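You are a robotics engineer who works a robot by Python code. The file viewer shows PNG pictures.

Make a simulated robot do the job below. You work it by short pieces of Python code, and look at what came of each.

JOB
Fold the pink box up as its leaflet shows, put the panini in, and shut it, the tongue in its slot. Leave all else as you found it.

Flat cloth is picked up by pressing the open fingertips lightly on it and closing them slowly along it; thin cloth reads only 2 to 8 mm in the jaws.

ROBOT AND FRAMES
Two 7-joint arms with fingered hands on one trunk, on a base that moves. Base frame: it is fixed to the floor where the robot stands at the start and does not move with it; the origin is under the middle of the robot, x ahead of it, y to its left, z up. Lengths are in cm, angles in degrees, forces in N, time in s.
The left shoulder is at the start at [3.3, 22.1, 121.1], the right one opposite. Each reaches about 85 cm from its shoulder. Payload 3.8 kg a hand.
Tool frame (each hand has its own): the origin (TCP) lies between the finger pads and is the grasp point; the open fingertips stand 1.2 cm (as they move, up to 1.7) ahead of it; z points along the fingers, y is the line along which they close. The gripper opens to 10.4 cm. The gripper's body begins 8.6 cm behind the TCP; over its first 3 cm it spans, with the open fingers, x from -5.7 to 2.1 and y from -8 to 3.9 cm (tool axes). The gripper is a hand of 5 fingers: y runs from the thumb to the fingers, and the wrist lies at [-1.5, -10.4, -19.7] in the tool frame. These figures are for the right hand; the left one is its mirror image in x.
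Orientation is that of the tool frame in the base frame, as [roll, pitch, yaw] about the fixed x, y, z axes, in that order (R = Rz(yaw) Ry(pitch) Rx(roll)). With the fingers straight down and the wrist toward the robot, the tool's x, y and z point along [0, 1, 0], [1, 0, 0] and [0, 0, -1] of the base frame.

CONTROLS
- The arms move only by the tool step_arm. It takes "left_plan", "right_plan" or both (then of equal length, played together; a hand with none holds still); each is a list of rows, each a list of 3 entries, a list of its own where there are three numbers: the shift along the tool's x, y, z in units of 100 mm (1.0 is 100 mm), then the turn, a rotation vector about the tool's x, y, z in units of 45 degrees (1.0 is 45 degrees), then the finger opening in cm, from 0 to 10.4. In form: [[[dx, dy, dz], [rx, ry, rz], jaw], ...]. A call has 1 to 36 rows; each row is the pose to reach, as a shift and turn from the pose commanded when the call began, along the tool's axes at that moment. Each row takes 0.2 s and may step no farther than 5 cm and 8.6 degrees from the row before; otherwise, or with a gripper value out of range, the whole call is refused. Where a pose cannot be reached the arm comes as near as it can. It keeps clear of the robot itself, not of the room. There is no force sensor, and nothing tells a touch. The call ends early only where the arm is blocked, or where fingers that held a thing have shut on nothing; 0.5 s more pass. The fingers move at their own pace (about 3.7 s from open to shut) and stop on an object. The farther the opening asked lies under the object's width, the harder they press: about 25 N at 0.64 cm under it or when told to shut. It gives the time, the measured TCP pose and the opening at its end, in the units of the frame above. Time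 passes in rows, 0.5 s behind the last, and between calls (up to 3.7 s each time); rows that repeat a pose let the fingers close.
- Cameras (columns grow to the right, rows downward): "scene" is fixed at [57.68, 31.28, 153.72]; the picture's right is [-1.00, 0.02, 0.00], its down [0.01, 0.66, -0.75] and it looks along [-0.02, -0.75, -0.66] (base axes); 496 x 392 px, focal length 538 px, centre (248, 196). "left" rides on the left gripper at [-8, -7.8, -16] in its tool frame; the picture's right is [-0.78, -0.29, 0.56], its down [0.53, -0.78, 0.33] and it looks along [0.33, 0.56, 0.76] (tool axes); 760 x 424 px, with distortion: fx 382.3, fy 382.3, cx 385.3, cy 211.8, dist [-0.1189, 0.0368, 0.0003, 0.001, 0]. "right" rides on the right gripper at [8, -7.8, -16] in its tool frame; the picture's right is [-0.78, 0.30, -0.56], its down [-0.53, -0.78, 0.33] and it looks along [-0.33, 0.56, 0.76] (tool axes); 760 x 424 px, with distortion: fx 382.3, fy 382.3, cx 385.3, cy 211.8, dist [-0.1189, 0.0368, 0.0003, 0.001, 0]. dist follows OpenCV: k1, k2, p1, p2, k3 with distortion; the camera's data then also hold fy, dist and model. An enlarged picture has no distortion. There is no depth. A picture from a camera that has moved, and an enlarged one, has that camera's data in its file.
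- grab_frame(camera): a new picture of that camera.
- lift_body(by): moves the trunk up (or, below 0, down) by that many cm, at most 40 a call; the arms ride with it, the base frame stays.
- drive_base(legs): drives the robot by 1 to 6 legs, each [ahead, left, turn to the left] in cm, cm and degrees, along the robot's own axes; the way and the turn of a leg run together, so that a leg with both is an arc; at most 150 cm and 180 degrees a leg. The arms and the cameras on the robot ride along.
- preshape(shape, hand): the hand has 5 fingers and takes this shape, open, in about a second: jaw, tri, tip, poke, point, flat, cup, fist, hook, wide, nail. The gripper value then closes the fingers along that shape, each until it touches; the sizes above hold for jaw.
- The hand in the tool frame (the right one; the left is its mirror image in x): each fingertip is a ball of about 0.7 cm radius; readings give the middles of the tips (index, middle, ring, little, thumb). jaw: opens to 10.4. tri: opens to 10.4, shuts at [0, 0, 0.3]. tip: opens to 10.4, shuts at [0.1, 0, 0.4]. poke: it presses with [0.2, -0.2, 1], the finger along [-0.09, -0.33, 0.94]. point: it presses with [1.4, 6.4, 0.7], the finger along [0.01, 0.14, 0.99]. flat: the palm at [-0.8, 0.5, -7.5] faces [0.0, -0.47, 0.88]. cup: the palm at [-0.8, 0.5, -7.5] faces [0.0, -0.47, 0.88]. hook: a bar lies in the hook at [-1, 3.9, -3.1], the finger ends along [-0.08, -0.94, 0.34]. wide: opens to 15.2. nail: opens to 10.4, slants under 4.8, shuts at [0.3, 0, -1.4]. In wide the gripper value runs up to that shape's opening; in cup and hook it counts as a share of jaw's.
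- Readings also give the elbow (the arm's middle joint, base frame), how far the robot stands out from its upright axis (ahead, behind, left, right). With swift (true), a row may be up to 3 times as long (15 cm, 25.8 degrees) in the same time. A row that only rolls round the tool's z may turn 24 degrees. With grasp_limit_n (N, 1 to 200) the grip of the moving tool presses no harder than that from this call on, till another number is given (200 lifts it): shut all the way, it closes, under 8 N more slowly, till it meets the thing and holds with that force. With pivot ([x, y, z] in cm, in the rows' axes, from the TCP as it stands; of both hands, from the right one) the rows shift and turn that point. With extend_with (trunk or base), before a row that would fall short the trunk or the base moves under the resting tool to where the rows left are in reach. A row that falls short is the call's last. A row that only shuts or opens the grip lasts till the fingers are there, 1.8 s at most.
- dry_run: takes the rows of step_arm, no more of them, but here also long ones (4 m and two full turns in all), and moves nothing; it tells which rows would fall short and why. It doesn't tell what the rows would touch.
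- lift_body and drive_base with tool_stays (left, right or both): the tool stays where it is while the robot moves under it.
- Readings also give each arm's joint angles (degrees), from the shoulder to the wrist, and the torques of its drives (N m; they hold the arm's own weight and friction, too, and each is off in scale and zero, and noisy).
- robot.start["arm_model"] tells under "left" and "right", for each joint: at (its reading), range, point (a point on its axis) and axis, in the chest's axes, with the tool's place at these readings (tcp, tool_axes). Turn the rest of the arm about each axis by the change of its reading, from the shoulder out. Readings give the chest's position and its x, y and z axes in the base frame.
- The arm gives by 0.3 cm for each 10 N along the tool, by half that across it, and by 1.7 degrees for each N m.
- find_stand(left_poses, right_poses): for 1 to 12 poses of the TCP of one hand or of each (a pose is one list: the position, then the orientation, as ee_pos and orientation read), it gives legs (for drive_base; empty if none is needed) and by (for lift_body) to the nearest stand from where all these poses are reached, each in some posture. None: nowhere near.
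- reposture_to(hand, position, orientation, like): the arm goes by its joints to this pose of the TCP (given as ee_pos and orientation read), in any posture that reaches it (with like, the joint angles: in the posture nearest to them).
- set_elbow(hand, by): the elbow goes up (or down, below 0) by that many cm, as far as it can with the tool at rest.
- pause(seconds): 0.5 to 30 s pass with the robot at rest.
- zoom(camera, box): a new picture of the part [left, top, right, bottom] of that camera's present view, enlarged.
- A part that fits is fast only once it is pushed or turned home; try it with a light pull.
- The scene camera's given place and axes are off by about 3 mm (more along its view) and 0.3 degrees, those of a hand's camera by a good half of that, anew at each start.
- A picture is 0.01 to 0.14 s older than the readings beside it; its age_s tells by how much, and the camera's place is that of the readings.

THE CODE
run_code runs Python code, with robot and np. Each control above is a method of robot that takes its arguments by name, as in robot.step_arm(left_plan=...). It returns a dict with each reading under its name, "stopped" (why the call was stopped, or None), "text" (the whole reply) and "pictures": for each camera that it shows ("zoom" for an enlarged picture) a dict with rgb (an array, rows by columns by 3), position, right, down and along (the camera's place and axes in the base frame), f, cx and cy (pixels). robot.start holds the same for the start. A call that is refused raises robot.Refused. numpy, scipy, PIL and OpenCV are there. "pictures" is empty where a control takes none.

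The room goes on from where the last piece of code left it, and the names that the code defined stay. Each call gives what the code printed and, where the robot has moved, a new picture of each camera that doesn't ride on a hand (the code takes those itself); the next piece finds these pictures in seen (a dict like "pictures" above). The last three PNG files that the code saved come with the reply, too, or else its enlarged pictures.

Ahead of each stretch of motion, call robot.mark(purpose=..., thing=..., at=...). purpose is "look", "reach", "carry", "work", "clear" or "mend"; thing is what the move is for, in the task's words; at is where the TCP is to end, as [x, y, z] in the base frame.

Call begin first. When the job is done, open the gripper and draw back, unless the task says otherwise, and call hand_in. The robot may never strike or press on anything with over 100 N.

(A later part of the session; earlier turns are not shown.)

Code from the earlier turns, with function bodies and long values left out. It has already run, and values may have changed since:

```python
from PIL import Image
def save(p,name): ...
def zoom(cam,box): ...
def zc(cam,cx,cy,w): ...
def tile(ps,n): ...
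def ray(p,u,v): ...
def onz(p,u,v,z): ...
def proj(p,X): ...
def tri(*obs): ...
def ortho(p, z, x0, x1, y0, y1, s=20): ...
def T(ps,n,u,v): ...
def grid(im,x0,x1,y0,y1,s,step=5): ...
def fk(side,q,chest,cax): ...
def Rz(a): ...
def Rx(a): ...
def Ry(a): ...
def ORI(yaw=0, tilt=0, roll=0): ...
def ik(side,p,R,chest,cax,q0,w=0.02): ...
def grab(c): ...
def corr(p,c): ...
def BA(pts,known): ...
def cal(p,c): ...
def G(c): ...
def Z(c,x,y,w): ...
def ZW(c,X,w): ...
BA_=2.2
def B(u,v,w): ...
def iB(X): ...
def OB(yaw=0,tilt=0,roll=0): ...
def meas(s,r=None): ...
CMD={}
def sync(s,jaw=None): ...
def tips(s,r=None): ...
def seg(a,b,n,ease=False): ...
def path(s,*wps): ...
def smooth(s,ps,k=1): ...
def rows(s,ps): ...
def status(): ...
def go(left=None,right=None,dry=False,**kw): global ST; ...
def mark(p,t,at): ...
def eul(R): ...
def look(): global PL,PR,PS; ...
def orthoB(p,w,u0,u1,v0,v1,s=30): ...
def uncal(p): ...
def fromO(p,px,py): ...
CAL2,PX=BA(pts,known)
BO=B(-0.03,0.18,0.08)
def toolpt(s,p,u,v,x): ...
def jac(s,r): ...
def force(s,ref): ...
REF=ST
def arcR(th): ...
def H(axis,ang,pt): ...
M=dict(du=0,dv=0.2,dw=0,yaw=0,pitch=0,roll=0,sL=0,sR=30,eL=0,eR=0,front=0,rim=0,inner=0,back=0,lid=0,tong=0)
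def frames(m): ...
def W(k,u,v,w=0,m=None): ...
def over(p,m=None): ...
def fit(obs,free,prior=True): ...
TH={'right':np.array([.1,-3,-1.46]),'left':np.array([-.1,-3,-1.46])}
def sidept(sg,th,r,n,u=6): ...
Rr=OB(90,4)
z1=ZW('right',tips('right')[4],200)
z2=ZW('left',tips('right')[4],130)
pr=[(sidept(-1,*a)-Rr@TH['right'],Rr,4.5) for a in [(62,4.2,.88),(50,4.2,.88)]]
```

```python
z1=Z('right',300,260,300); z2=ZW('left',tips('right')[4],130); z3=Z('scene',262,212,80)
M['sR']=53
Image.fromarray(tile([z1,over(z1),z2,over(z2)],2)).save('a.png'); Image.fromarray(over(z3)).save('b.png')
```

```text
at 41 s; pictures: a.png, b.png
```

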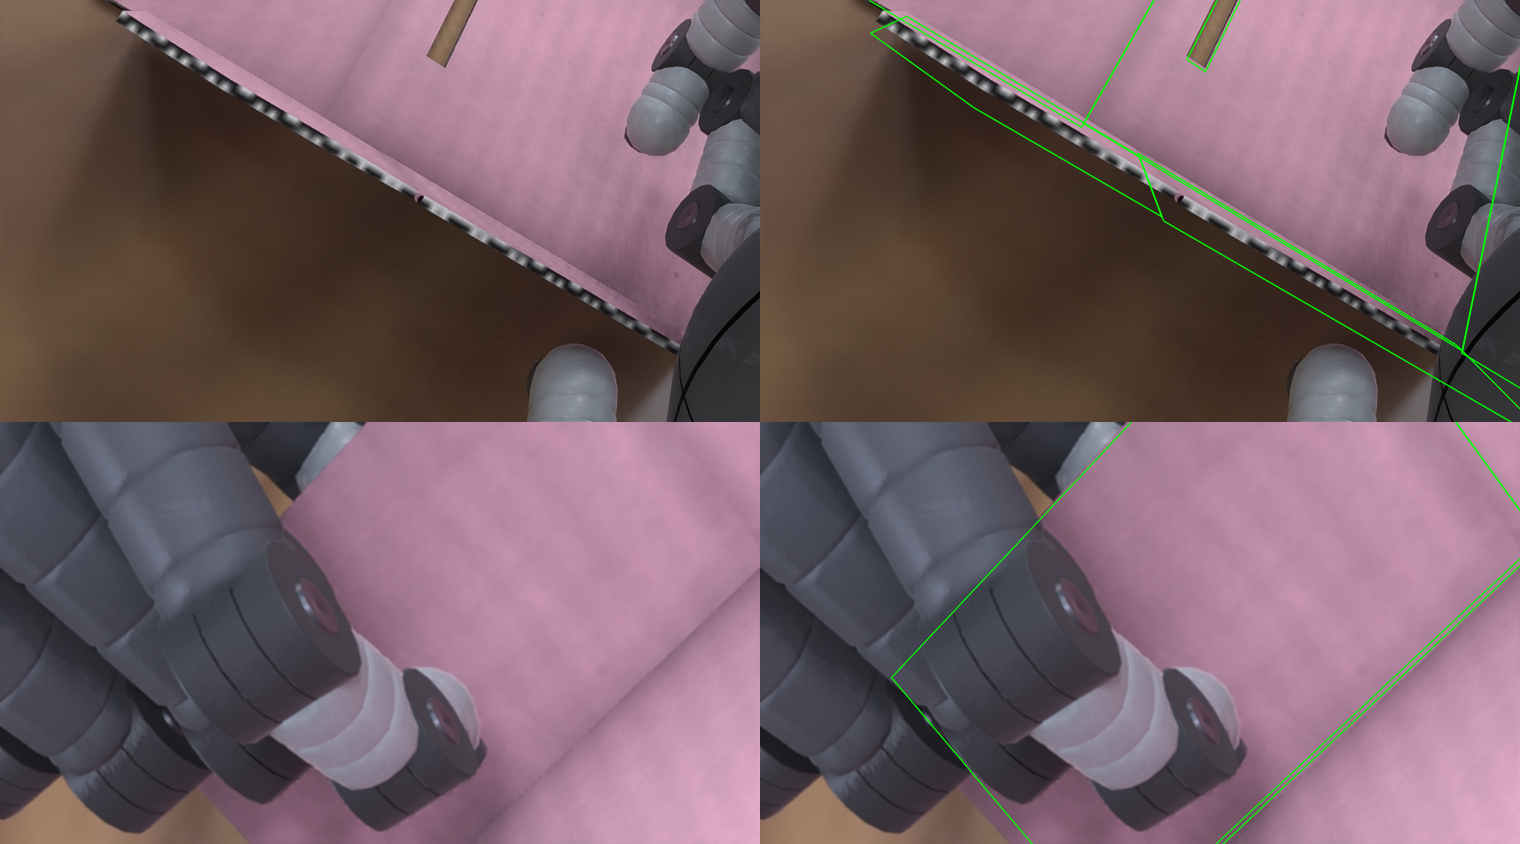

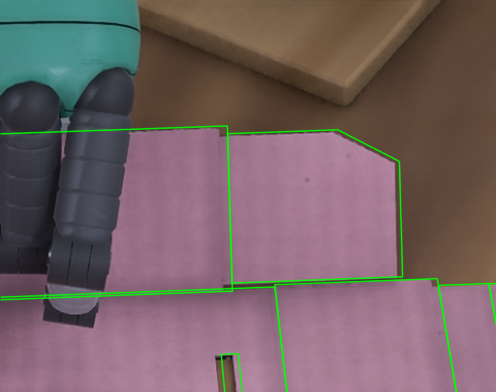

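```python
seq=[(65,4.0,.88),(85,3.9,.88),(105,3.7,.88),(125,3.5,.88),(142,3.3,.88),(156,3.2,.88),(166,3.2,.88),(172,3.2,.88),(172,3.2,.88),(160,3.2,.88),(138,3.4,.88),(114,3.8,.88),(92,4.0,.88),(74,4.2,.88),(68,4.2,.88)]
pr=[(sidept(-1,*a)-Rr@TH['right'],Rr,4.5) for a in seq]
d=robot.dry_run(right_plan=rows('right',pr))['text']; print(d)
if d.startswith('every row'):
    mark('work','right side wall of the pink box',pr[-1][0]); go(right=pr)
    look(); M['sR']=85
    Image.fromarray(tile([over(PL),over(PR)],1)).save('b.png')
```

```text
every row is in reach
right fingertips at the last pose, as now bent (base frame): [[58.7, -35.7, 89.0], [59.8, -39.1, 92.1], [61.5, -39.5, 92.9], [62.7, -39.6, 93.5], [58.9, -41.6, 88.7]]
t 44.6 stopped None chest [9.14, -29.85, 121.38]
left tcp [ 5.86 10.43 -0.53] err [-0.14  0.03  0.39] [-0.3  -0.11 -0.1 ] jaw 4.42 idx [5.76 7.45 0.89] th [ 5.78 13.57  0.82]
   tips [[-0.09, 2.99, -1.4], [0.86, -0.39, -4.72], [2.53, -0.73, -5.5], [3.6, -0.83, -6.23], [-0.08, -3.13, -1.37]]
   q [39.9, 31.7, -38.3, 86.9, 76.1, -78.3, -58.4] tau [10.75, 3.1, 3.82, 3.05, -0.18, 0.36, -0.2] elbow [30.05, 5.96, 101.36]
right tcp [ 5.88 -8.37  2.38] err [-0.09  0.29  0.15] [ 0.21 -0.29  0.  ] jaw 4.47 idx [ 5.74 -5.48  4.02] th [  5.76 -11.48   3.68]
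   tips [[0.13, 3.0, -1.42], [-0.86, -0.24, -4.7], [-2.47, -0.7, -5.61], [-3.72, -0.87, -6.19], [0.11, -3.01, -1.53]]
   q [58.9, 39.2, -63.2, 84.3, 98.1, -66.6, -61.3] tau [12.93, 2.21, 7.78, 2.93, 0.57, 0.34, -0.04] elbow [33.39, -68.47, 108.43]
at 45 s; pictures: scene, a.png, b.png
```

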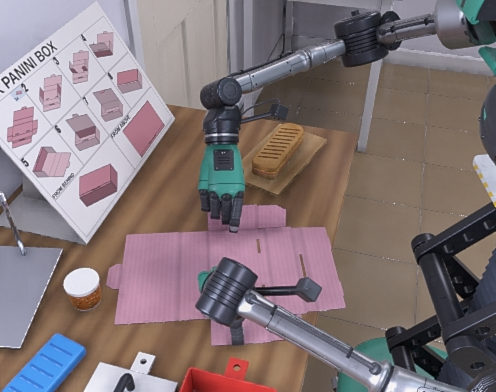

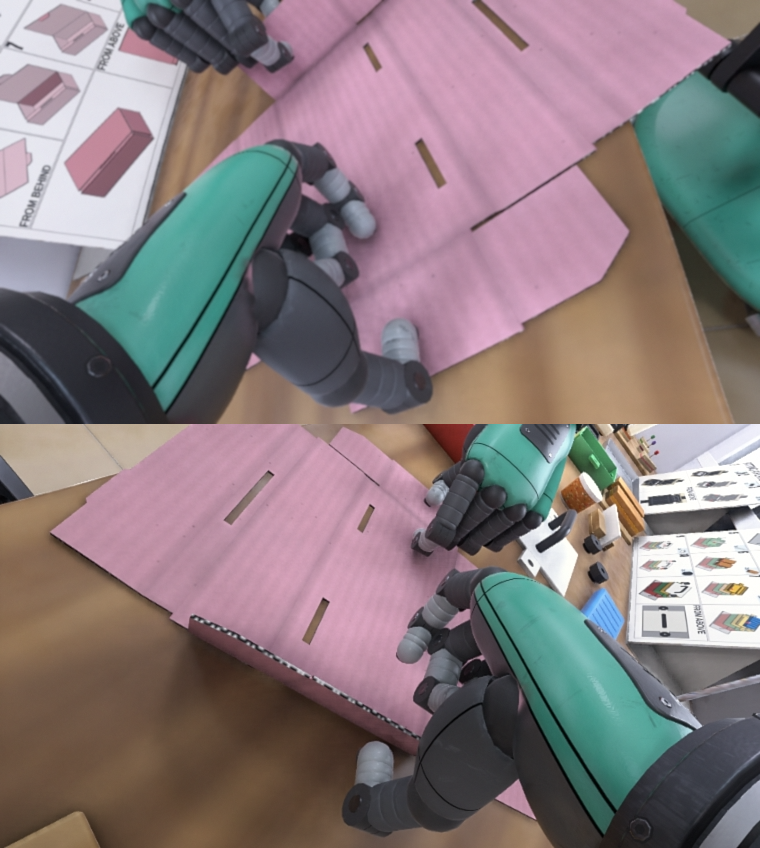

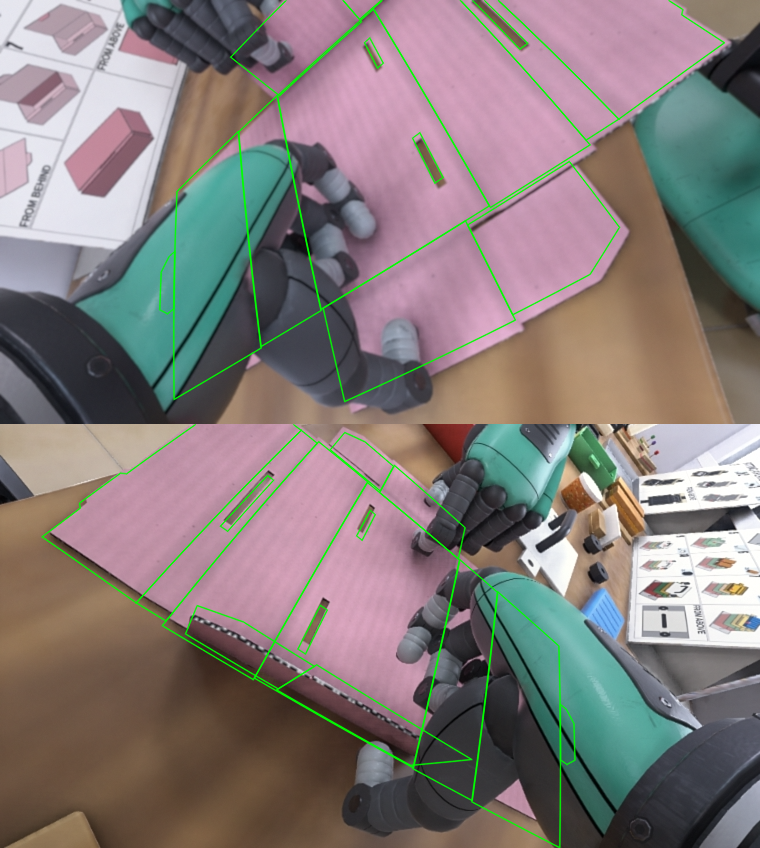

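```python
fit([('sR',(1.27,-14.53,-.09),PR,(312,680-424)),('eR',(-3.8,-13.3,-.09),PR,(192,617-424)),('inner',(-11.05,-9.1),PR,(51,533-424)),('inner',(-11.05,9.1),PL,(731,43)),('sL',(1.27,14.53),PL,(524,329)),('eL',(-3.8,13.3),PL,(629,232)),('front',(-4.85,-9.72),PR,(170,618-424)),('sR',(10.25,-9.62),PL,(274,99))],['du','dv','yaw','sR'])
Image.fromarray(tile([over(PL),over(PR)],1)).save('b.png'); Image.fromarray(over(Z('scene',225,275,260))).save('a.png')
```

```text
{'du': -0.07, 'dv': 0.68, 'yaw': 0.39, 'sR': 73.68} res [0.03 0.06 0.08 0.11 0.02 0.06 0.17 0.42]
at 45 s; pictures: b.png, a.png
```

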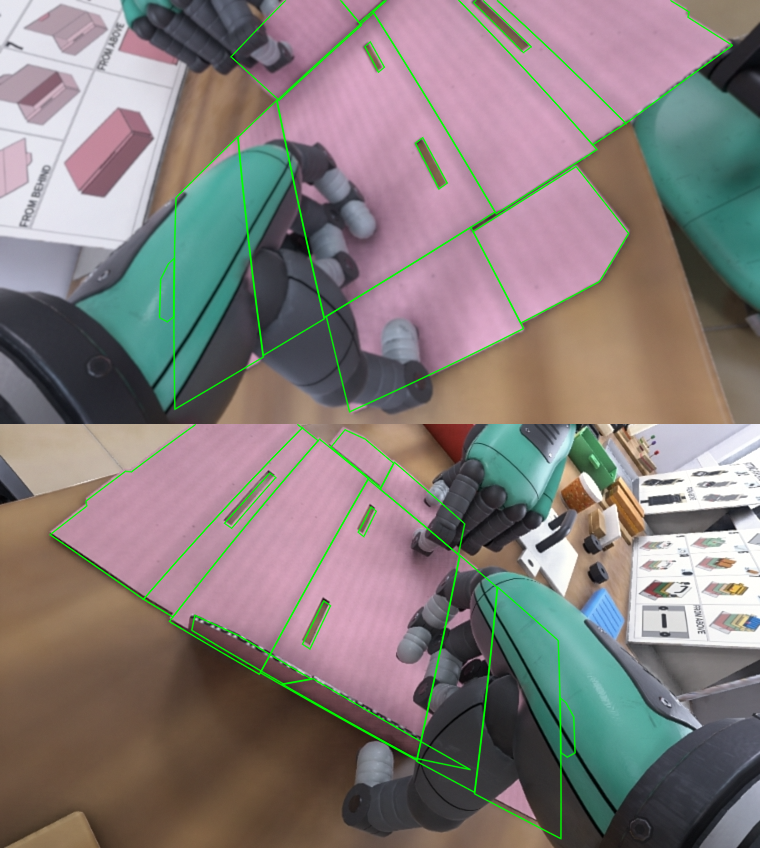

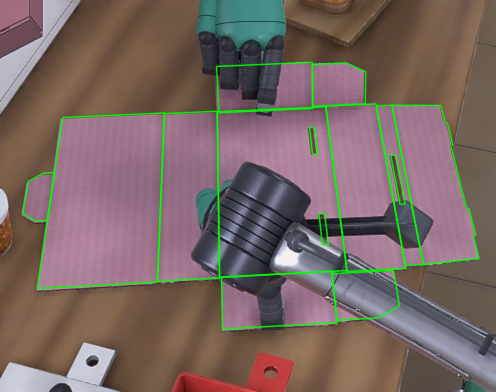

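```python
def rebase():
    global BO,BA_
    BO=B(M['du'],M['dv'],0); BA_+=M['yaw']; M.update(du=0,dv=0,yaw=0); print(BO,BA_)
rebase()
mark('reach','base of the pink box',B(4.6,-13.2,1.0))
go(right=path('right',(B(5,-12,6.5),OB(90),None,4,1)))
ST=robot.preshape(shape='jaw',hand='right'); CMD['right']=(*CMD['right'][:2],10.4)
go(right=path('right',(B(4.6,-13.2,1.7),None,None,4,1))); REFR=ST
go(right=path('right',(B(4.6,-13.2,0.75),None,None,4)))
print(force('right',REFR)); look()
```

```text
[ 52.54 -29.44  85.18] 2.589079838448293
t 45.8 stopped None chest [9.15, -29.85, 121.38]
left tcp [ 6.03  9.71 -0.55] err [-0.11  0.03  0.37] [-0.29 -0.21 -0.1 ] jaw 4.56 idx [5.91 6.73 0.87] th [ 5.98 12.81  0.9 ]
   tips [[-0.09, 2.99, -1.4], [0.86, -0.39, -4.72], [2.53, -0.73, -5.5], [3.6, -0.83, -6.23], [-0.07, -3.09, -1.47]]
   q [39.9, 31.7, -38.3, 86.9, 76.1, -78.3, -58.3] tau [10.65, 3.1, 3.73, 2.77, -0.05, 0.27, -0.22] elbow [30.05, 5.96, 101.36]
right tcp [  4.95 -12.09   6.58] err [-0.05 -0.09  0.08] [ 0.11 -0.2   0.11] jaw 4.47 idx [ 4.81 -9.09  8.  ] th [  4.84 -15.1    8.1 ]
   tips [[0.13, 3.0, -1.42], [-0.86, -0.24, -4.7], [-2.47, -0.7, -5.61], [-3.72, -0.87, -6.19], [0.11, -3.01, -1.53]]
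   q [62.4, 44.0, -61.9, 90.3, 97.7, -72.4, -56.8] tau [13.6, 1.89, 7.9, 2.38, 0.63, 0.34, -0.03] elbow [33.12, -70.54, 110.01]
t 48.0 stopped None chest [9.16, -29.86, 121.36]
left tcp [ 6.03  9.69 -0.56] err [-0.11  0.01  0.36] [-0.29 -0.21 -0.1 ] jaw 4.53 idx [5.91 6.71 0.86] th [ 6.02 12.87  0.98]
   tips [[-0.09, 2.99, -1.4], [0.86, -0.39, -4.72], [2.53, -0.73, -5.5], [3.6, -0.83, -6.23], [-0.03, -3.17, -1.56]]
   q [39.9, 31.7, -38.3, 86.9, 76.0, -78.3, -58.3] tau [10.7, 3.6, 3.78, 2.71, -0.11, 0.29, -0.1] elbow [29.91, 5.62, 101.12]
right tcp [  4.5  -12.99   1.79] err [-0.11  0.21  0.09] [ 0.11 -0.2   0.21] jaw 9.54 idx [ 3.84 -7.06  1.51] th [  4.52 -18.88   1.72]
   tips [[0.64, 5.93, 0.29], [-1.1, 5.92, 0.32], [-2.84, 5.93, 0.03], [-4.4, 5.74, -1.94], [0.0, -5.89, 0.06]]
   q [59.0, 44.8, -64.4, 88.1, 97.7, -68.1, -61.7] tau [12.99, 2.8, 8.07, 2.7, 0.56, 0.38, -0.04] elbow [32.11, -70.68, 108.78]
t 49.2 stopped None chest [9.12, -29.87, 121.36]
left tcp [ 6.03  9.68 -0.58] err [-0.11 -0.    0.34] [-0.39 -0.21 -0.1 ] jaw 4.47 idx [5.9  6.7  0.84] th [ 5.97 12.65  0.87]
   tips [[-0.09, 2.99, -1.4], [0.86, -0.39, -4.72], [2.53, -0.73, -5.5], [3.6, -0.83, -6.23], [-0.08, -2.96, -1.47]]
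   q [39.9, 31.7, -38.3, 86.8, 76.1, -78.2, -58.5] tau [10.52, 3.11, 3.24, 2.94, 0.07, 0.0, -0.13] elbow [29.91, 5.62, 101.12]
right tcp [  4.61 -13.17   1.07] err [0.01 0.03 0.32] [ 0.62 -0.37  0.21] jaw 9.51 idx [ 3.95 -7.24  0.84] th [  4.63 -19.06   0.95]
   tips [[0.64, 5.93, 0.29], [-1.1, 5.92, 0.32], [-2.84, 5.93, 0.03], [-4.4, 5.74, -1.94], [0.0, -5.89, 0.06]]
   q [58.2, 44.4, -64.2, 87.0, 97.9, -67.4, -63.1] tau [9.9, 2.72, 6.01, 2.05, 0.11, 0.19, -0.07] elbow [32.16, -70.81, 109.0]
[ 0.17 -0.76  6.02]
at 50 s; pictures: scene, a.png
```

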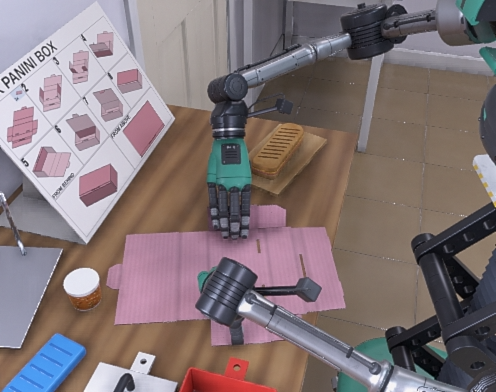

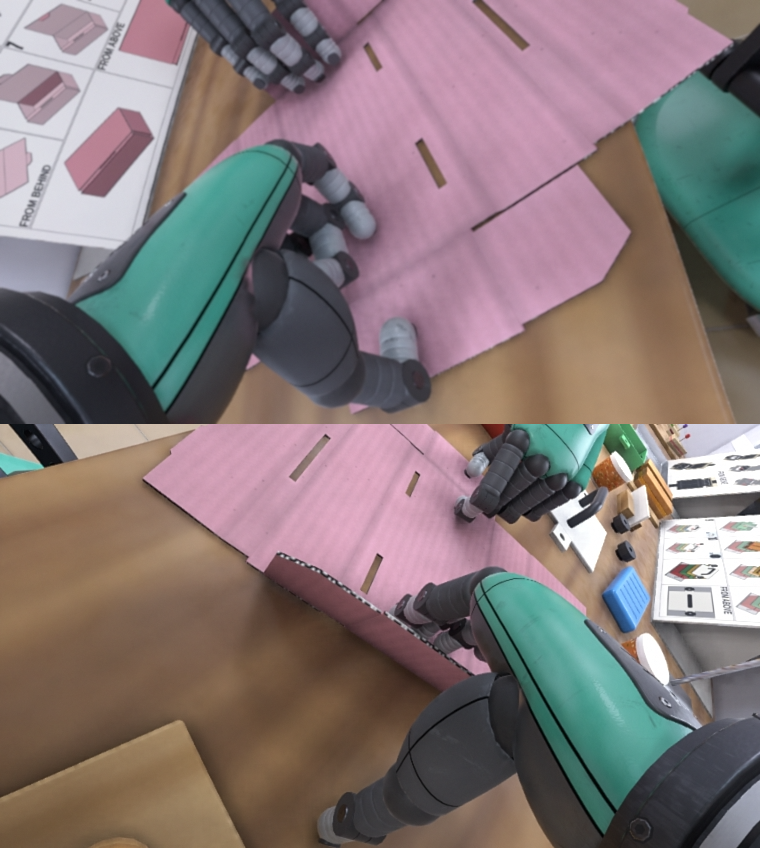

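```python
Rl=OB(-90,4)
print(iB(PX['redtab1']),iB(PX['redtab2']))
mark('reach','left side wall of the pink box',B(3,11.65,-0.75))
pl=path('left',(B(5.9,9.9,0.2),None,None,2),(B(3,12.6,0.1),Rl,None,3),(B(3,12.5,-0.75),None,None,3),(B(3,11.65,-0.75),None,None,4))
go(left=pl,right=path('right',(B(4.6,-13.2,0.6),None,None,2)))
print(force('left',REF),force('right',REFR)); look()
Image.fromarray(tile([ZW('left',tips('left')[4],160),ZW('right',tips('left')[4],130)],1)).save('b.png')
```

```text
[ 5.07 20.79  4.72] [ 7.52 19.96  4.89]
t 52.6 stopped None chest [8.94, -29.82, 121.35]
left tcp [ 2.93 11.97 -0.71] err [-0.09  0.32  0.04] [ 0.11 -0.29  0.21] jaw 4.68 idx [2.84 9.08 0.89] th [ 2.84 15.18  0.44]
   tips [[-0.09, 2.99, -1.4], [0.86, -0.39, -4.72], [2.53, -0.73, -5.5], [3.6, -0.83, -6.23], [-0.07, -3.12, -1.37]]
   q [32.0, 38.0, -33.7, 95.1, 80.4, -76.0, -59.3] tau [9.8, 1.16, 2.97, 5.29, 1.41, 0.76, -0.08] elbow [26.53, 8.9, 100.68]
right tcp [  4.71 -13.09   1.12] err [0.1  0.12 0.52] [ 0.92 -0.46  0.41] jaw 9.55 idx [ 4.02 -7.16  0.92] th [  4.75 -18.97   0.97]
   tips [[0.64, 5.93, 0.29], [-1.1, 5.8, 0.37], [-2.84, 5.93, 0.03], [-4.4, 5.74, -1.94], [0.0, -5.89, 0.06]]
   q [58.0, 44.4, -64.0, 86.7, 98.3, -67.4, -63.8] tau [9.67, 2.21, 5.29, 1.74, -0.33, 0.51, -0.01] elbow [32.01, -70.82, 108.21]
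[0.62 5.87 5.91] [-1.45 -1.6   8.7 ]
at 54 s; pictures: scene, a.png, b.png
```

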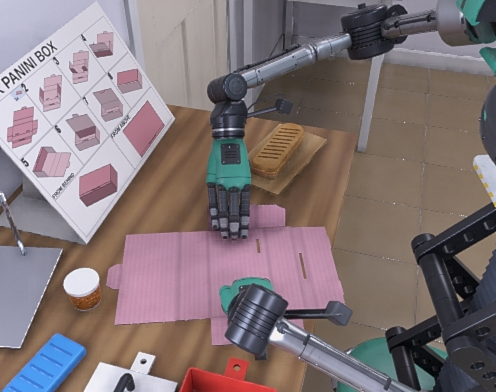

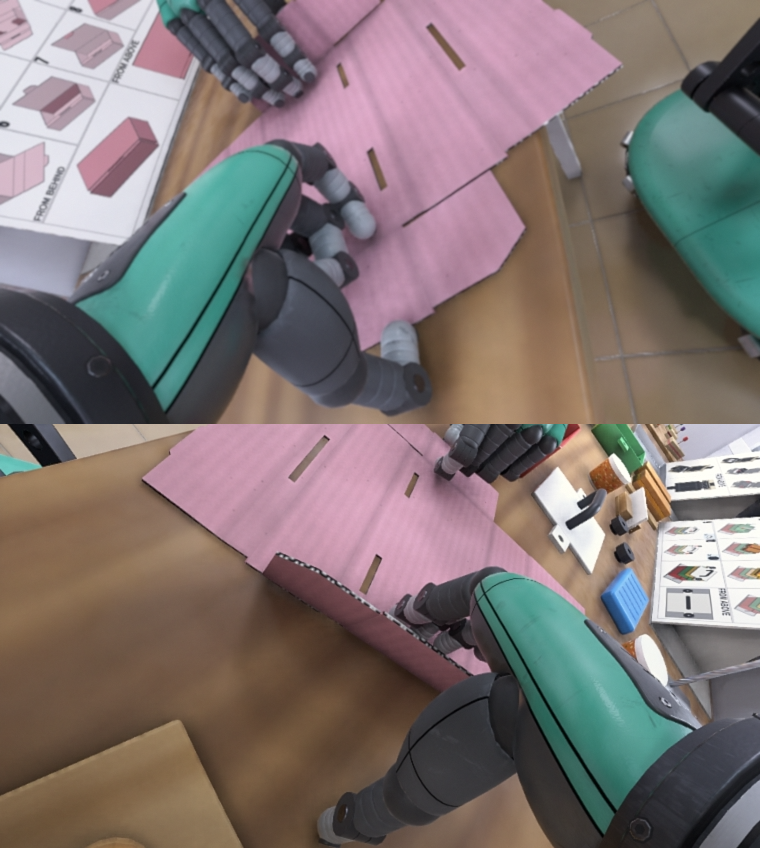

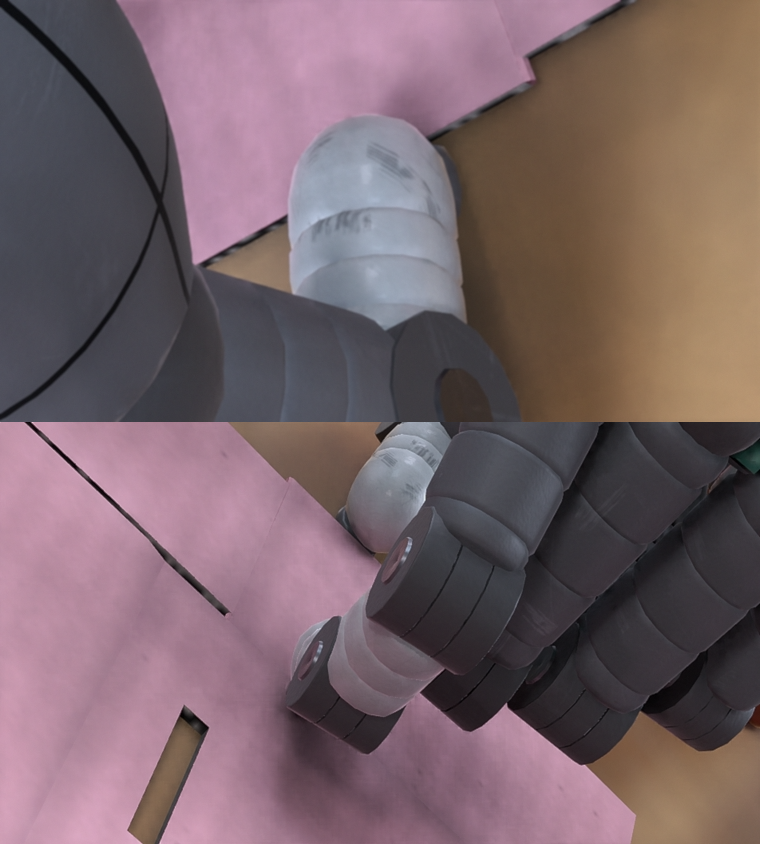

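```python
def edgeL(th,pre=.3,u=3):
    t=np.radians(th); r=4.91-pre
    return B(u,9.62+r*np.cos(t)+.45,-.09+r*np.sin(t)+.68)-Rl@TH['left']
pl=[(edgeL(t),Rl,4.5) for t in (0,1.5,4,9,16,25,35,45,55)]
print(iB(pl[0][0]))
mark('work','left side wall of the pink box',pl[-1][0]); go(left=pl)
print(force('left',REF),force('right',REFR)); look(); M['sL']=55
Image.fromarray(tile([over(PL),over(PR)],1)).save('a.png')
```

```text
[ 3.1  11.59 -0.66]
t 56.0 stopped None chest [8.97, -29.85, 121.4]
left tcp [3.   9.69 3.15] err [-0.1   0.07  0.03] [ 0.01 -0.2   0.11] jaw 4.46 idx [2.91 6.81 4.75] th [ 3.   12.83  4.48]
   tips [[-0.09, 2.99, -1.4], [0.86, -0.39, -4.72], [2.53, -0.73, -5.5], [3.6, -0.83, -6.23], [0.01, -3.03, -1.55]]
   q [35.5, 36.8, -34.0, 98.7, 79.9, -78.7, -53.0] tau [11.49, 1.69, 4.8, 4.46, 1.07, 0.88, -0.04] elbow [27.59, 8.42, 101.4]
right tcp [  4.66 -13.22   1.06] err [ 0.06 -0.02  0.46] [ 1.01 -0.16 -0.09] jaw 9.55 idx [ 4.03 -7.29  0.87] th [  4.65 -19.11   0.9 ]
   tips [[0.64, 5.93, 0.29], [-1.09, 5.97, 0.38], [-2.84, 5.93, 0.03], [-4.4, 5.74, -1.94], [0.0, -5.89, 0.06]]
   q [58.0, 44.4, -64.0, 86.7, 98.2, -67.3, -63.4] tau [8.9, 1.85, 4.57, 2.37, -0.07, -0.06, -0.06] elbow [32.01, -70.82, 108.21]
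[-0.83  3.47  3.38] [ 1.   -1.65  8.78]
at 56 s; pictures: scene, a.png
```

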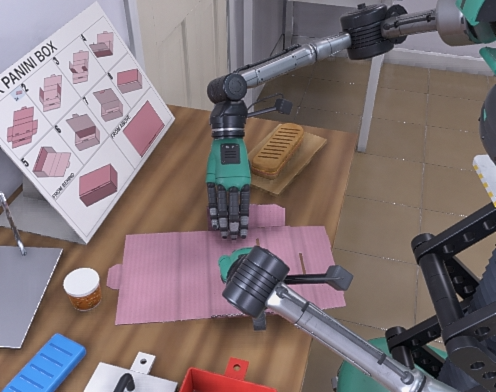

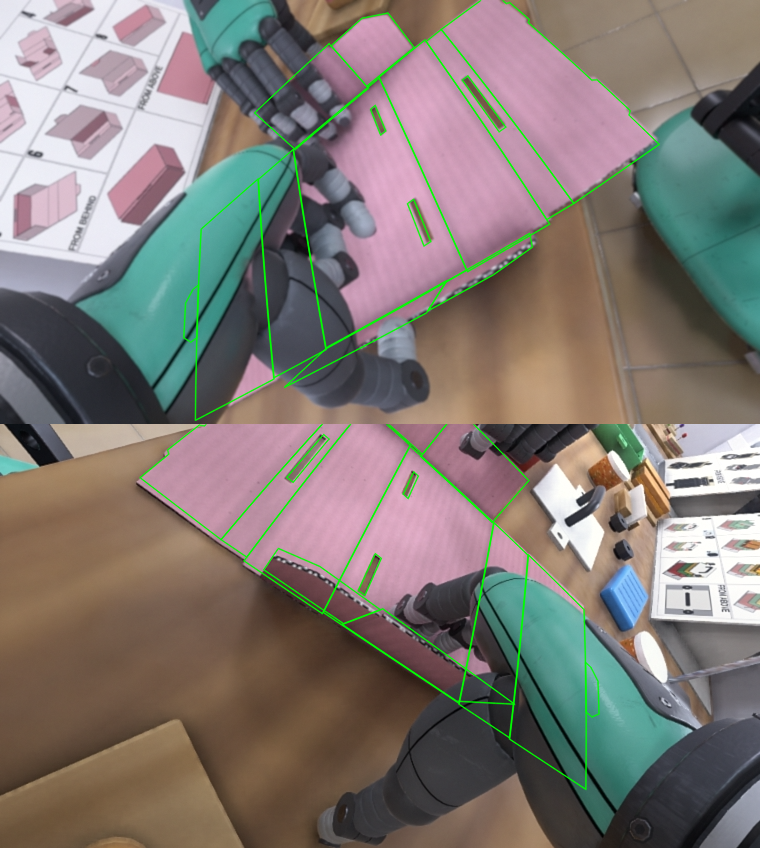

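```python
M['dv']=-.15; rebase()
pl=[(edgeL(t,.3),Rl,4.5) for t in (64,75,87,99,111)]+[(sidept(1,*a,u=3)-Rl@TH['left'],Rl,4.5) for a in [(124,4.7,.82),(136,4.3,.88),(144,4.1,.88),(148,4.0,.88)]]
mark('work','left side wall of the pink box',pl[-1][0]); go(left=pl)
print(force('left',REF),force('right',REFR)); look(); M['sL']=148
Image.fromarray(tile([over(PL),over(PR)],1)).save('a.png')
```

```text
[ 52.55 -29.59  85.18] 2.589079838448293
t 58.7 stopped None chest [8.85, -29.76, 121.27]
left tcp [3.01 3.96 2.06] err [-0.11  0.35  0.53] [ 0.21 -0.29  0.31] jaw 4.39 idx [2.92 1.07 3.65] th [2.92 7.14 3.31]
   tips [[-0.09, 2.99, -1.4], [0.86, -0.39, -4.72], [2.53, -0.73, -5.5], [3.6, -0.83, -6.23], [-0.06, -3.09, -1.46]]
   q [38.3, 29.1, -39.6, 95.7, 73.4, -76.2, -48.7] tau [8.31, -0.47, 0.45, 3.65, 0.61, 1.03, -0.02] elbow [29.92, 4.9, 100.38]
right tcp [  4.73 -12.86   1.15] err [0.12 0.2  0.55] [ 0.91 -0.26 -0.19] jaw 9.5 idx [ 4.11 -6.92  0.95] th [  4.71 -18.74   1.  ]
   tips [[0.64, 5.93, 0.29], [-1.15, 5.73, 0.43], [-2.84, 5.93, 0.03], [-4.4, 5.74, -1.94], [0.0, -5.89, 0.06]]
   q [58.0, 44.3, -64.0, 86.6, 98.1, -67.2, -63.3] tau [8.72, 2.4, 4.42, 2.89, 0.06, -0.41, -0.06] elbow [32.17, -70.51, 108.58]
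[-1.38 10.11 13.84] [ 2.57 -0.88  7.87]
at 59 s; pictures: scene, a.png
```

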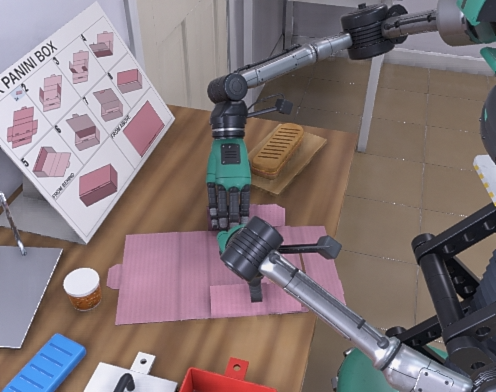

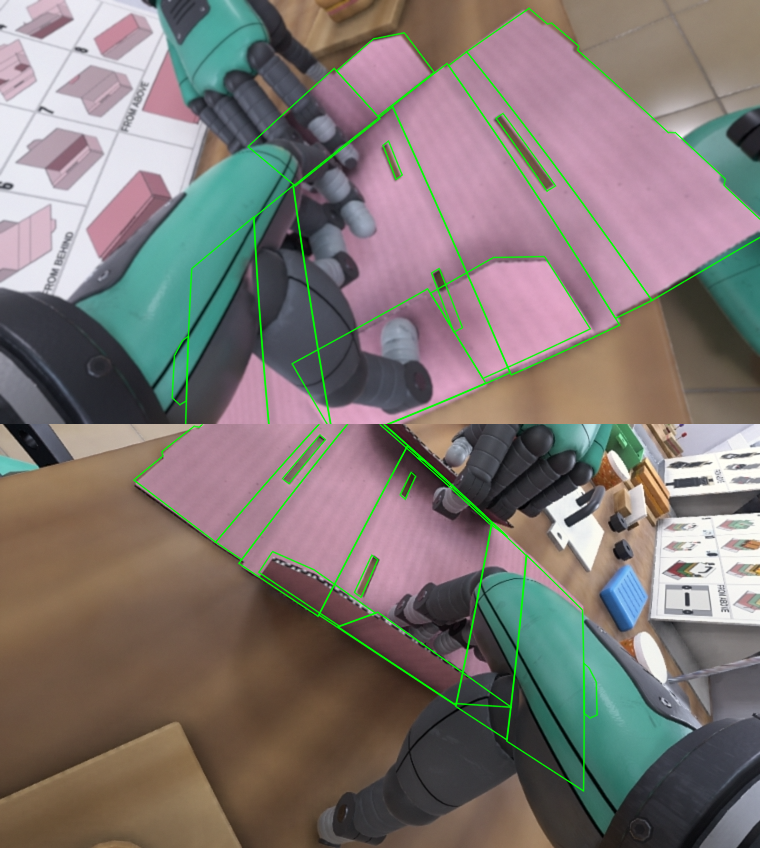

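```python
fit([('sL',(1.27,14.53,-.18),PL,(429,293)),('eL',(-3.8,13.3,-.18),PL,(549,259)),('sL',(10.25,14.53,-.09),PR,(513,526-424))],['sL'])
pl=[(sidept(1,*a,u=3)-Rl@TH['left'],Rl,4.5) for a in [(141,4.1,.88)]]
go(left=pl); print(force('left',REF))
ST=robot.pause(seconds=3); print(force('left',REF))
pl=[(sidept(1,*a,u=3)-Rl@TH['left'],Rl,4.5) for a in [(128,4.1,.88),(108,4.1,.88),(88,4,.88),(70,3.6,.9),(64,3.2,.95)]]
mark('clear','left side wall of the pink box',pl[-1][0]); go(left=pl); print(force('left',REF)); look(); M['sL']=76
Image.fromarray(tile([over(PL),over(PR)],1)).save('b.png')
```

```text
{'sL': 139.5} res [0.27 0.14 0.23]
t 61.7 stopped None chest [8.93, -29.93, 121.22]
left tcp [3.11 4.02 2.05] err [0.   0.13 0.12] [ 0.21 -0.29  0.21] jaw 4.41 idx [3.02 1.13 3.64] th [2.96 7.15 3.3 ]
   tips [[-0.09, 2.99, -1.4], [0.86, -0.39, -4.72], [2.53, -0.73, -5.5], [3.6, -0.83, -6.23], [-0.13, -3.04, -1.46]]
   q [38.1, 29.5, -39.4, 96.1, 73.8, -76.3, -48.8] tau [10.41, -0.11, 3.64, 4.73, 0.88, 1.13, -0.14] elbow [29.66, 4.99, 100.16]
right tcp [  4.69 -12.97   1.09] err [0.09 0.09 0.49] [ 1.01 -0.26 -0.19] jaw 9.53 idx [ 4.07 -7.03  0.9 ] th [  4.68 -18.85   0.93]
   tips [[0.64, 5.93, 0.29], [-1.12, 6.0, 0.37], [-2.84, 5.93, 0.03], [-4.4, 5.74, -1.94], [0.0, -5.89, 0.06]]
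   q [58.0, 44.4, -64.0, 86.7, 98.1, -67.2, -63.3] tau [8.73, 1.78, 4.37, 2.34, 0.03, -0.28, -0.05] elbow [32.01, -70.39, 108.51]
[-1.73  6.99  6.96]
[0.22 4.29 7.11]
t 66.2 stopped None chest [8.97, -29.94, 121.38]
left tcp [3.03 8.84 1.08] err [-0.08  0.06 -0.04] [-0.19 -0.21  0.21] jaw 4.55 idx [2.94 5.96 2.69] th [ 2.87 12.03  2.34]
   tips [[-0.09, 2.99, -1.4], [0.86, -0.39, -4.72], [2.53, -0.73, -5.5], [3.6, -0.83, -6.23], [-0.14, -3.09, -1.49]]
   q [34.8, 34.9, -35.7, 96.4, 78.2, -76.6, -54.4] tau [12.23, 3.15, 5.28, 5.38, 0.77, 0.49, -0.04] elbow [27.59, 7.41, 100.75]
right tcp [  4.7  -12.92   1.07] err [0.09 0.14 0.47] [ 1.11 -0.25 -0.19] jaw 9.53 idx [ 4.08 -6.98  0.89] th [  4.68 -18.8    0.9 ]
   tips [[0.64, 5.93, 0.29], [-1.05, 5.94, 0.44], [-2.84, 5.93, 0.03], [-4.4, 5.74, -1.94], [0.0, -5.89, 0.06]]
   q [58.0, 44.3, -64.0, 86.7, 98.2, -67.3, -63.4] tau [9.0, 2.35, 4.46, 1.85, -0.29, -0.13, -0.06] elbow [32.01, -70.39, 108.51]
[-0.06  0.31  1.25]
at 67 s; pictures: scene, a.png, b.png
```

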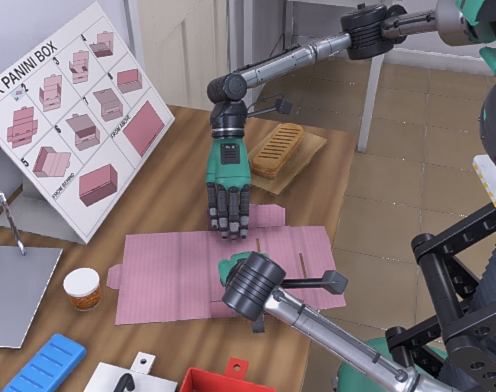

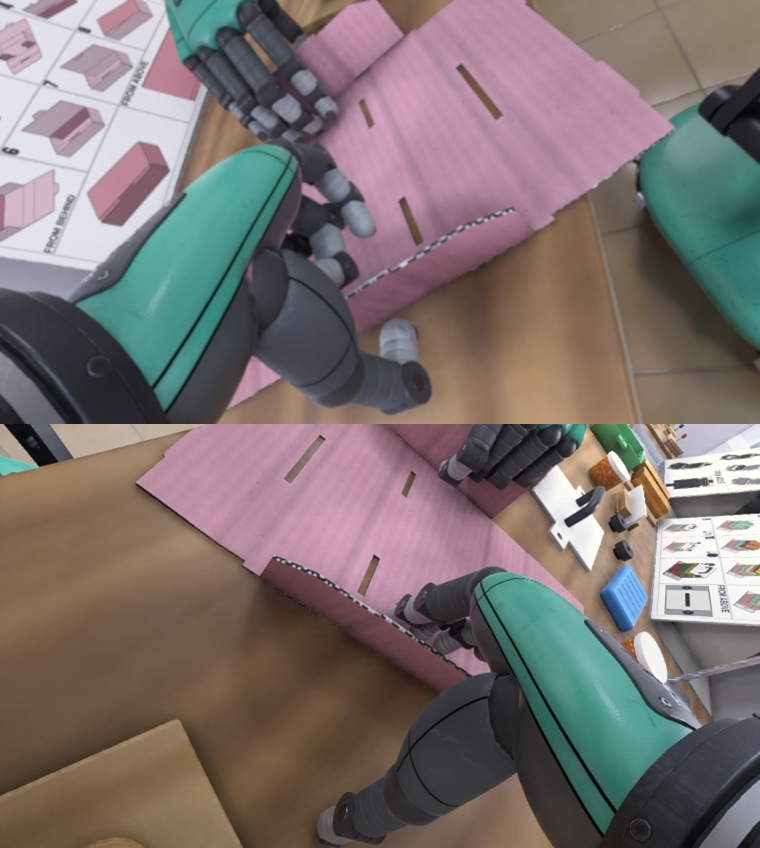

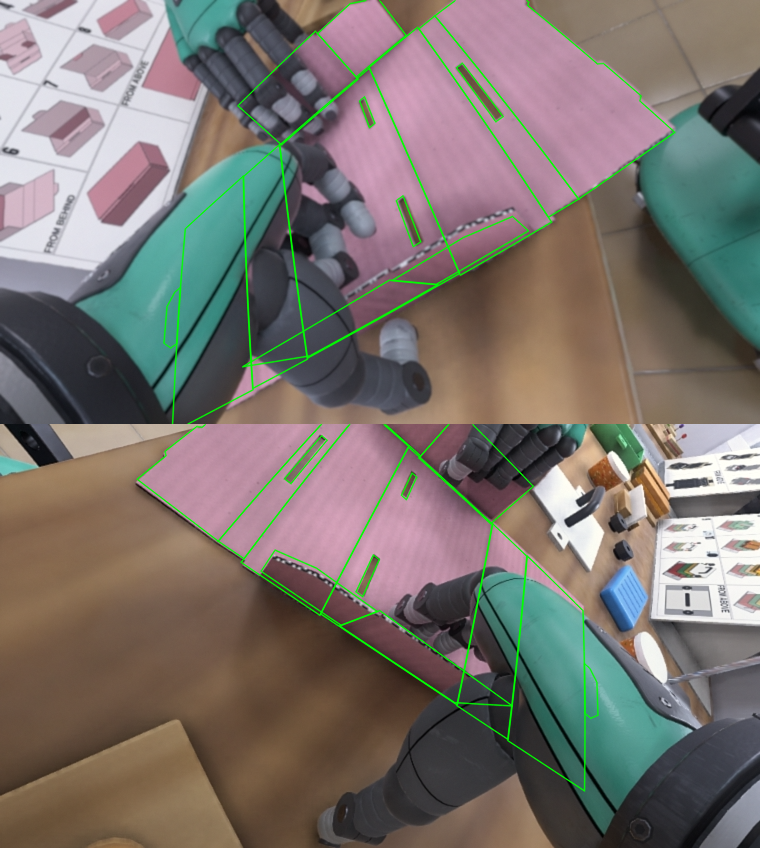

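```python
z1=Z('left',440,240,300); z2=Z('right',330,150,300)
Image.fromarray(tile([z1,z2],1)).save('a.png')
fit([('sL',(1.27,14.53,-.09),PL,(386,271)),('eL',(-3.8,13.3,-.09),PL,(515,209)),('inner',(-11.05,9.1),PL,(674,129)),('inner',(-11.05,-9.1),PR,(137,482-424)),('eR',(-3.8,-13.3,-.09),PR,(273,557-424)),('sR',(1.27,-14.53,-.09),PR,(371,611-424)),('front',(-4.85,-9.72),PR,(243,565-424)),('front',(-4.85,9.72),PL,(555,219))],['du','dv','yaw','sL','sR'])
```

```text
{'du': -0.07, 'dv': -0.03, 'yaw': 0.38, 'sL': 80.64, 'sR': 71.94} res [0.12 0.1  0.07 0.09 0.11 0.34 0.15 0.06]
at 69 s; pictures: a.png
```

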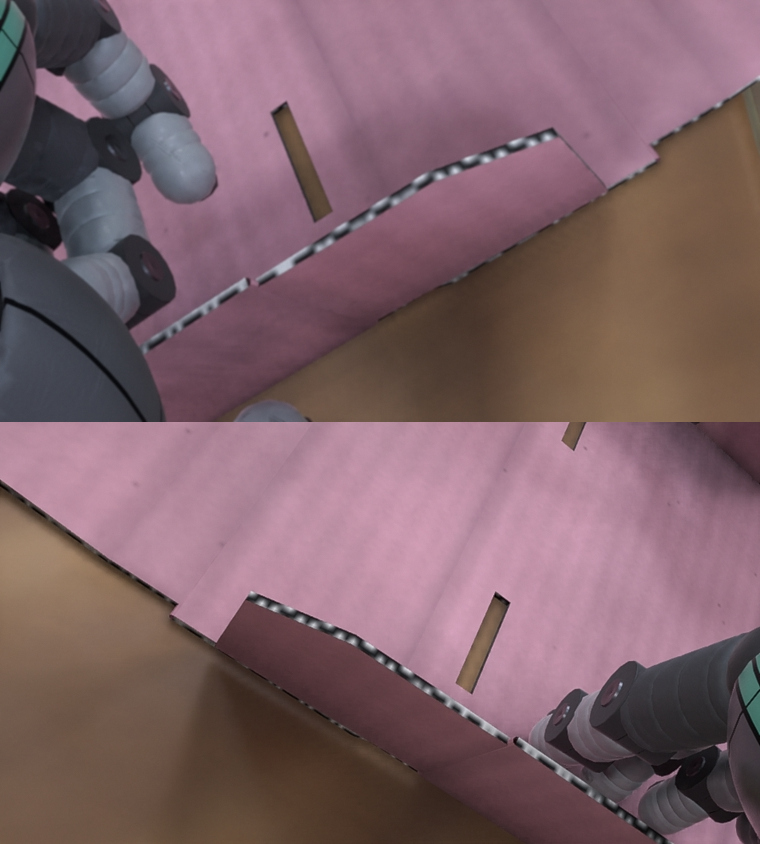

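```python
rebase(); Rl=OB(-90,4)
pl=[(sidept(1,*a,u=3.2)-Rl@TH['left'],Rl,4.5) for a in [(80,3.9,.88),(100,4.1,.88),(120,4.1,.88),(134,4.1,.88),(141,4.1,.88)]]
mark('work','left side wall of the pink box',pl[-1][0]); go(left=pl); print(force('left',REF))
ST=robot.pause(seconds=20); print(force('left',REF))
pl=[(sidept(1,*a,u=u)-Rl@TH['left'],Rl,4.5) for a,u in [((128,4.1,.88),3.2),((108,4.1,.88),3.2),((88,4,.88),3.2),((72,3.7,.9),2.5),((68,3.5,.95),0)]]
mark('reach','left ear of the pink box',pl[-1][0]); go(left=pl); print(force('left',REF)); look(); M['sL']=85
Image.fromarray(tile([over(PL),over(PR)],1)).save('b.png')
```

```text
[ 52.48 -29.63  85.18] 2.9653062007054523
t 70.0 stopped None chest [9.05, -29.77, 121.36]
left tcp [3.12 4.14 2.11] err [-0.19  0.24  0.18] [ 0.01 -0.2  -0.27] jaw 4.41 idx [3.01 1.26 3.71] th [2.99 7.33 3.38]
   tips [[-0.09, 2.99, -1.4], [0.86, -0.39, -4.72], [2.53, -0.73, -5.5], [3.6, -0.83, -6.23], [-0.14, -3.09, -1.49]]
   q [38.2, 29.3, -39.3, 95.5, 74.0, -76.4, -49.1] tau [11.69, -0.77, 3.44, 4.85, 1.0, 1.07, -0.05] elbow [29.65, 5.03, 100.41]
right tcp [  4.76 -12.95   1.13] err [0.17 0.11 0.53] [ 1.11 -0.25  0.01] jaw 9.53 idx [ 4.16 -7.01  0.95] th [  4.72 -18.83   0.96]
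   tips [[0.64, 5.93, 0.29], [-1.05, 5.94, 0.44], [-2.84, 5.93, 0.03], [-4.4, 5.74, -1.94], [0.0, -5.89, 0.06]]
   q [58.0, 44.3, -64.0, 86.6, 98.2, -67.3, -63.4] tau [9.02, 2.12, 4.66, 1.98, -0.18, -0.13, -0.01] elbow [32.01, -70.39, 108.51]
[-1.16  6.98  5.76]
[-1.14  5.82  5.34]
t 91.8 stopped None chest [9.05, -29.99, 121.39]
left tcp [-0.06  8.86  1.86] err [-0.17  0.14  0.31] [-0.09 -0.2  -0.27] jaw 4.36 idx [-0.17  5.98  3.47] th [-0.2  11.97  3.04]
   tips [[-0.09, 2.99, -1.4], [0.86, -0.39, -4.72], [2.53, -0.73, -5.5], [3.6, -0.83, -6.23], [-0.15, -3.01, -1.4]]
   q [30.4, 38.6, -34.4, 105.0, 78.0, -75.8, -50.5] tau [10.95, 2.66, 5.12, 4.35, 0.94, 0.5, -0.09] elbow [25.85, 9.16, 100.34]
right tcp [  4.78 -13.     1.1 ] err [0.19 0.06 0.5 ] [ 1.11 -0.25  0.01] jaw 9.53 idx [ 4.18 -7.06  0.92] th [  4.74 -18.88   0.93]
   tips [[0.64, 5.93, 0.29], [-1.05, 5.94, 0.44], [-2.84, 5.93, 0.03], [-4.4, 5.74, -1.94], [0.0, -5.89, 0.06]]
   q [58.0, 44.3, -64.0, 86.7, 98.2, -67.3, -63.4] tau [9.2, 2.75, 4.71, 2.32, -0.18, -0.1, -0.08] elbow [32.01, -70.39, 108.51]
[0.04 1.52 3.16]
at 92 s; pictures: scene, a.png, b.png
```

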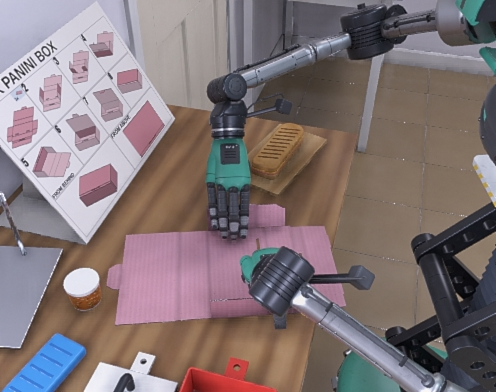

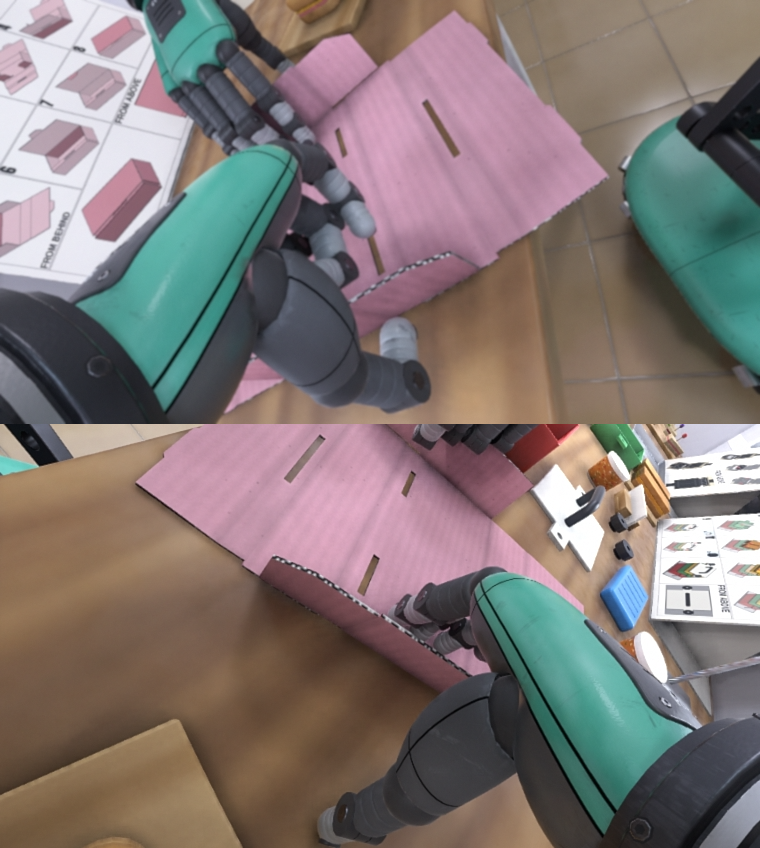

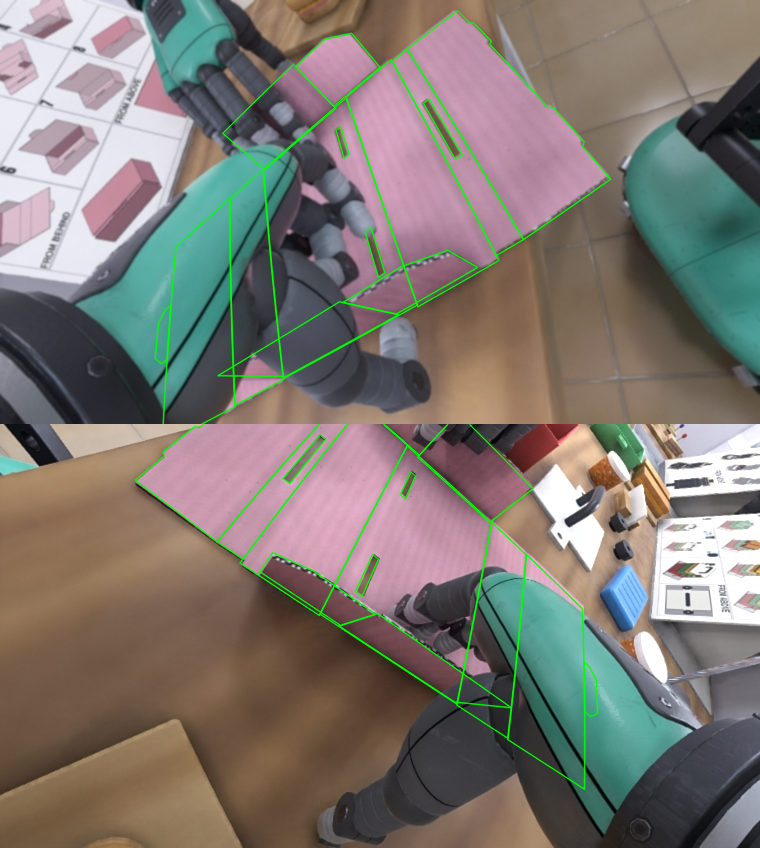

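```python
fit([('eL',(-3.8,13.3,-.09),PL,(450,252)),('sL',(10.25,14.53,0),PR,(531,485-424))],['sL'])
def mm(**k): m=dict(M); m.update(k); return m
TH6=np.array([0,-3.8,.2])
def earpose(sg,e,s,yaw,n=.96,h=1.8,d=4.1,tilt=25,off=TH6,jaw=6.0):
    k='L' if sg>0 else 'R'; R=OB(-sg*yaw,tilt)
    return (W('e'+k,1.27-d,sg*(9.62+h),-n,mm(**{'s'+k:s,'e'+k:e}))-R@off,R,jaw)
a=earpose(1,0,84,85,n=1.7,h=2.3)
pl=path('left',(*a,5))
for e,s,y in [(6,86,81),(20,89,75),(35,90,68),(50,89,61),(65,87,54),(80,85,47),(95,83,41),(110,80,35),(122,78,31),(131,77,28)]: pl.append(earpose(1,e,s,y))
d=robot.dry_run(left_plan=rows('left',pl))['text']; print(d)
if d.startswith('every row'):
    mark('work','left ear of the pink box',pl[-1][0]); go(left=pl); print(force('left',REF)); look(); M.update(sL=77,eL=131)
    Image.fromarray(tile([over(PL),over(PR)],1)).save('b.png')
```

```text
{'sL': 82.31} res [0.15 0.26]
every row is in reach
left fingertips at the last pose, as now bent (base frame): [[60.3, -25.4, 92.0], [56.7, -22.6, 93.5], [56.8, -20.9, 94.1], [56.9, -19.7, 94.7], [55.4, -23.1, 89.5]]
t 97.7 stopped None chest [9.04, -30.01, 121.39]
left tcp [6.23 4.93 4.31] err [-0.05  0.05  0.03] [-0.22 -0.01 -0.07] jaw 6.0 idx [9.01 3.43 6.3 ] th [2.96 6.65 3.25]
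   tips [[-0.02, 3.71, -0.46], [0.86, -0.39, -4.72], [2.53, -0.73, -5.5], [3.6, -0.83, -6.23], [-0.02, -3.79, -0.61]]
   q [2.6, 14.5, -20.5, 121.3, 11.6, -51.6, 2.8] tau [7.39, -0.24, 0.68, 7.08, 0.14, 1.04, -0.07] elbow [14.76, -1.37, 92.52]
right tcp [  4.74 -13.14   1.09] err [ 0.16 -0.08  0.49] [ 1.11 -0.25  0.01] jaw 9.53 idx [ 4.14 -7.2   0.91] th [  4.7  -19.02   0.92]
   tips [[0.64, 5.93, 0.29], [-1.05, 5.94, 0.44], [-2.84, 5.93, 0.03], [-4.4, 5.74, -1.94], [0.0, -5.89, 0.06]]
   q [58.0, 44.3, -64.0, 86.6, 98.1, -67.3, -63.3] tau [9.05, 2.68, 4.83, 2.09, -0.17, -0.16, -0.08] elbow [32.01, -70.39, 108.51]
[1.13 3.16 0.35]
at 98 s; pictures: scene, a.png, b.png
```

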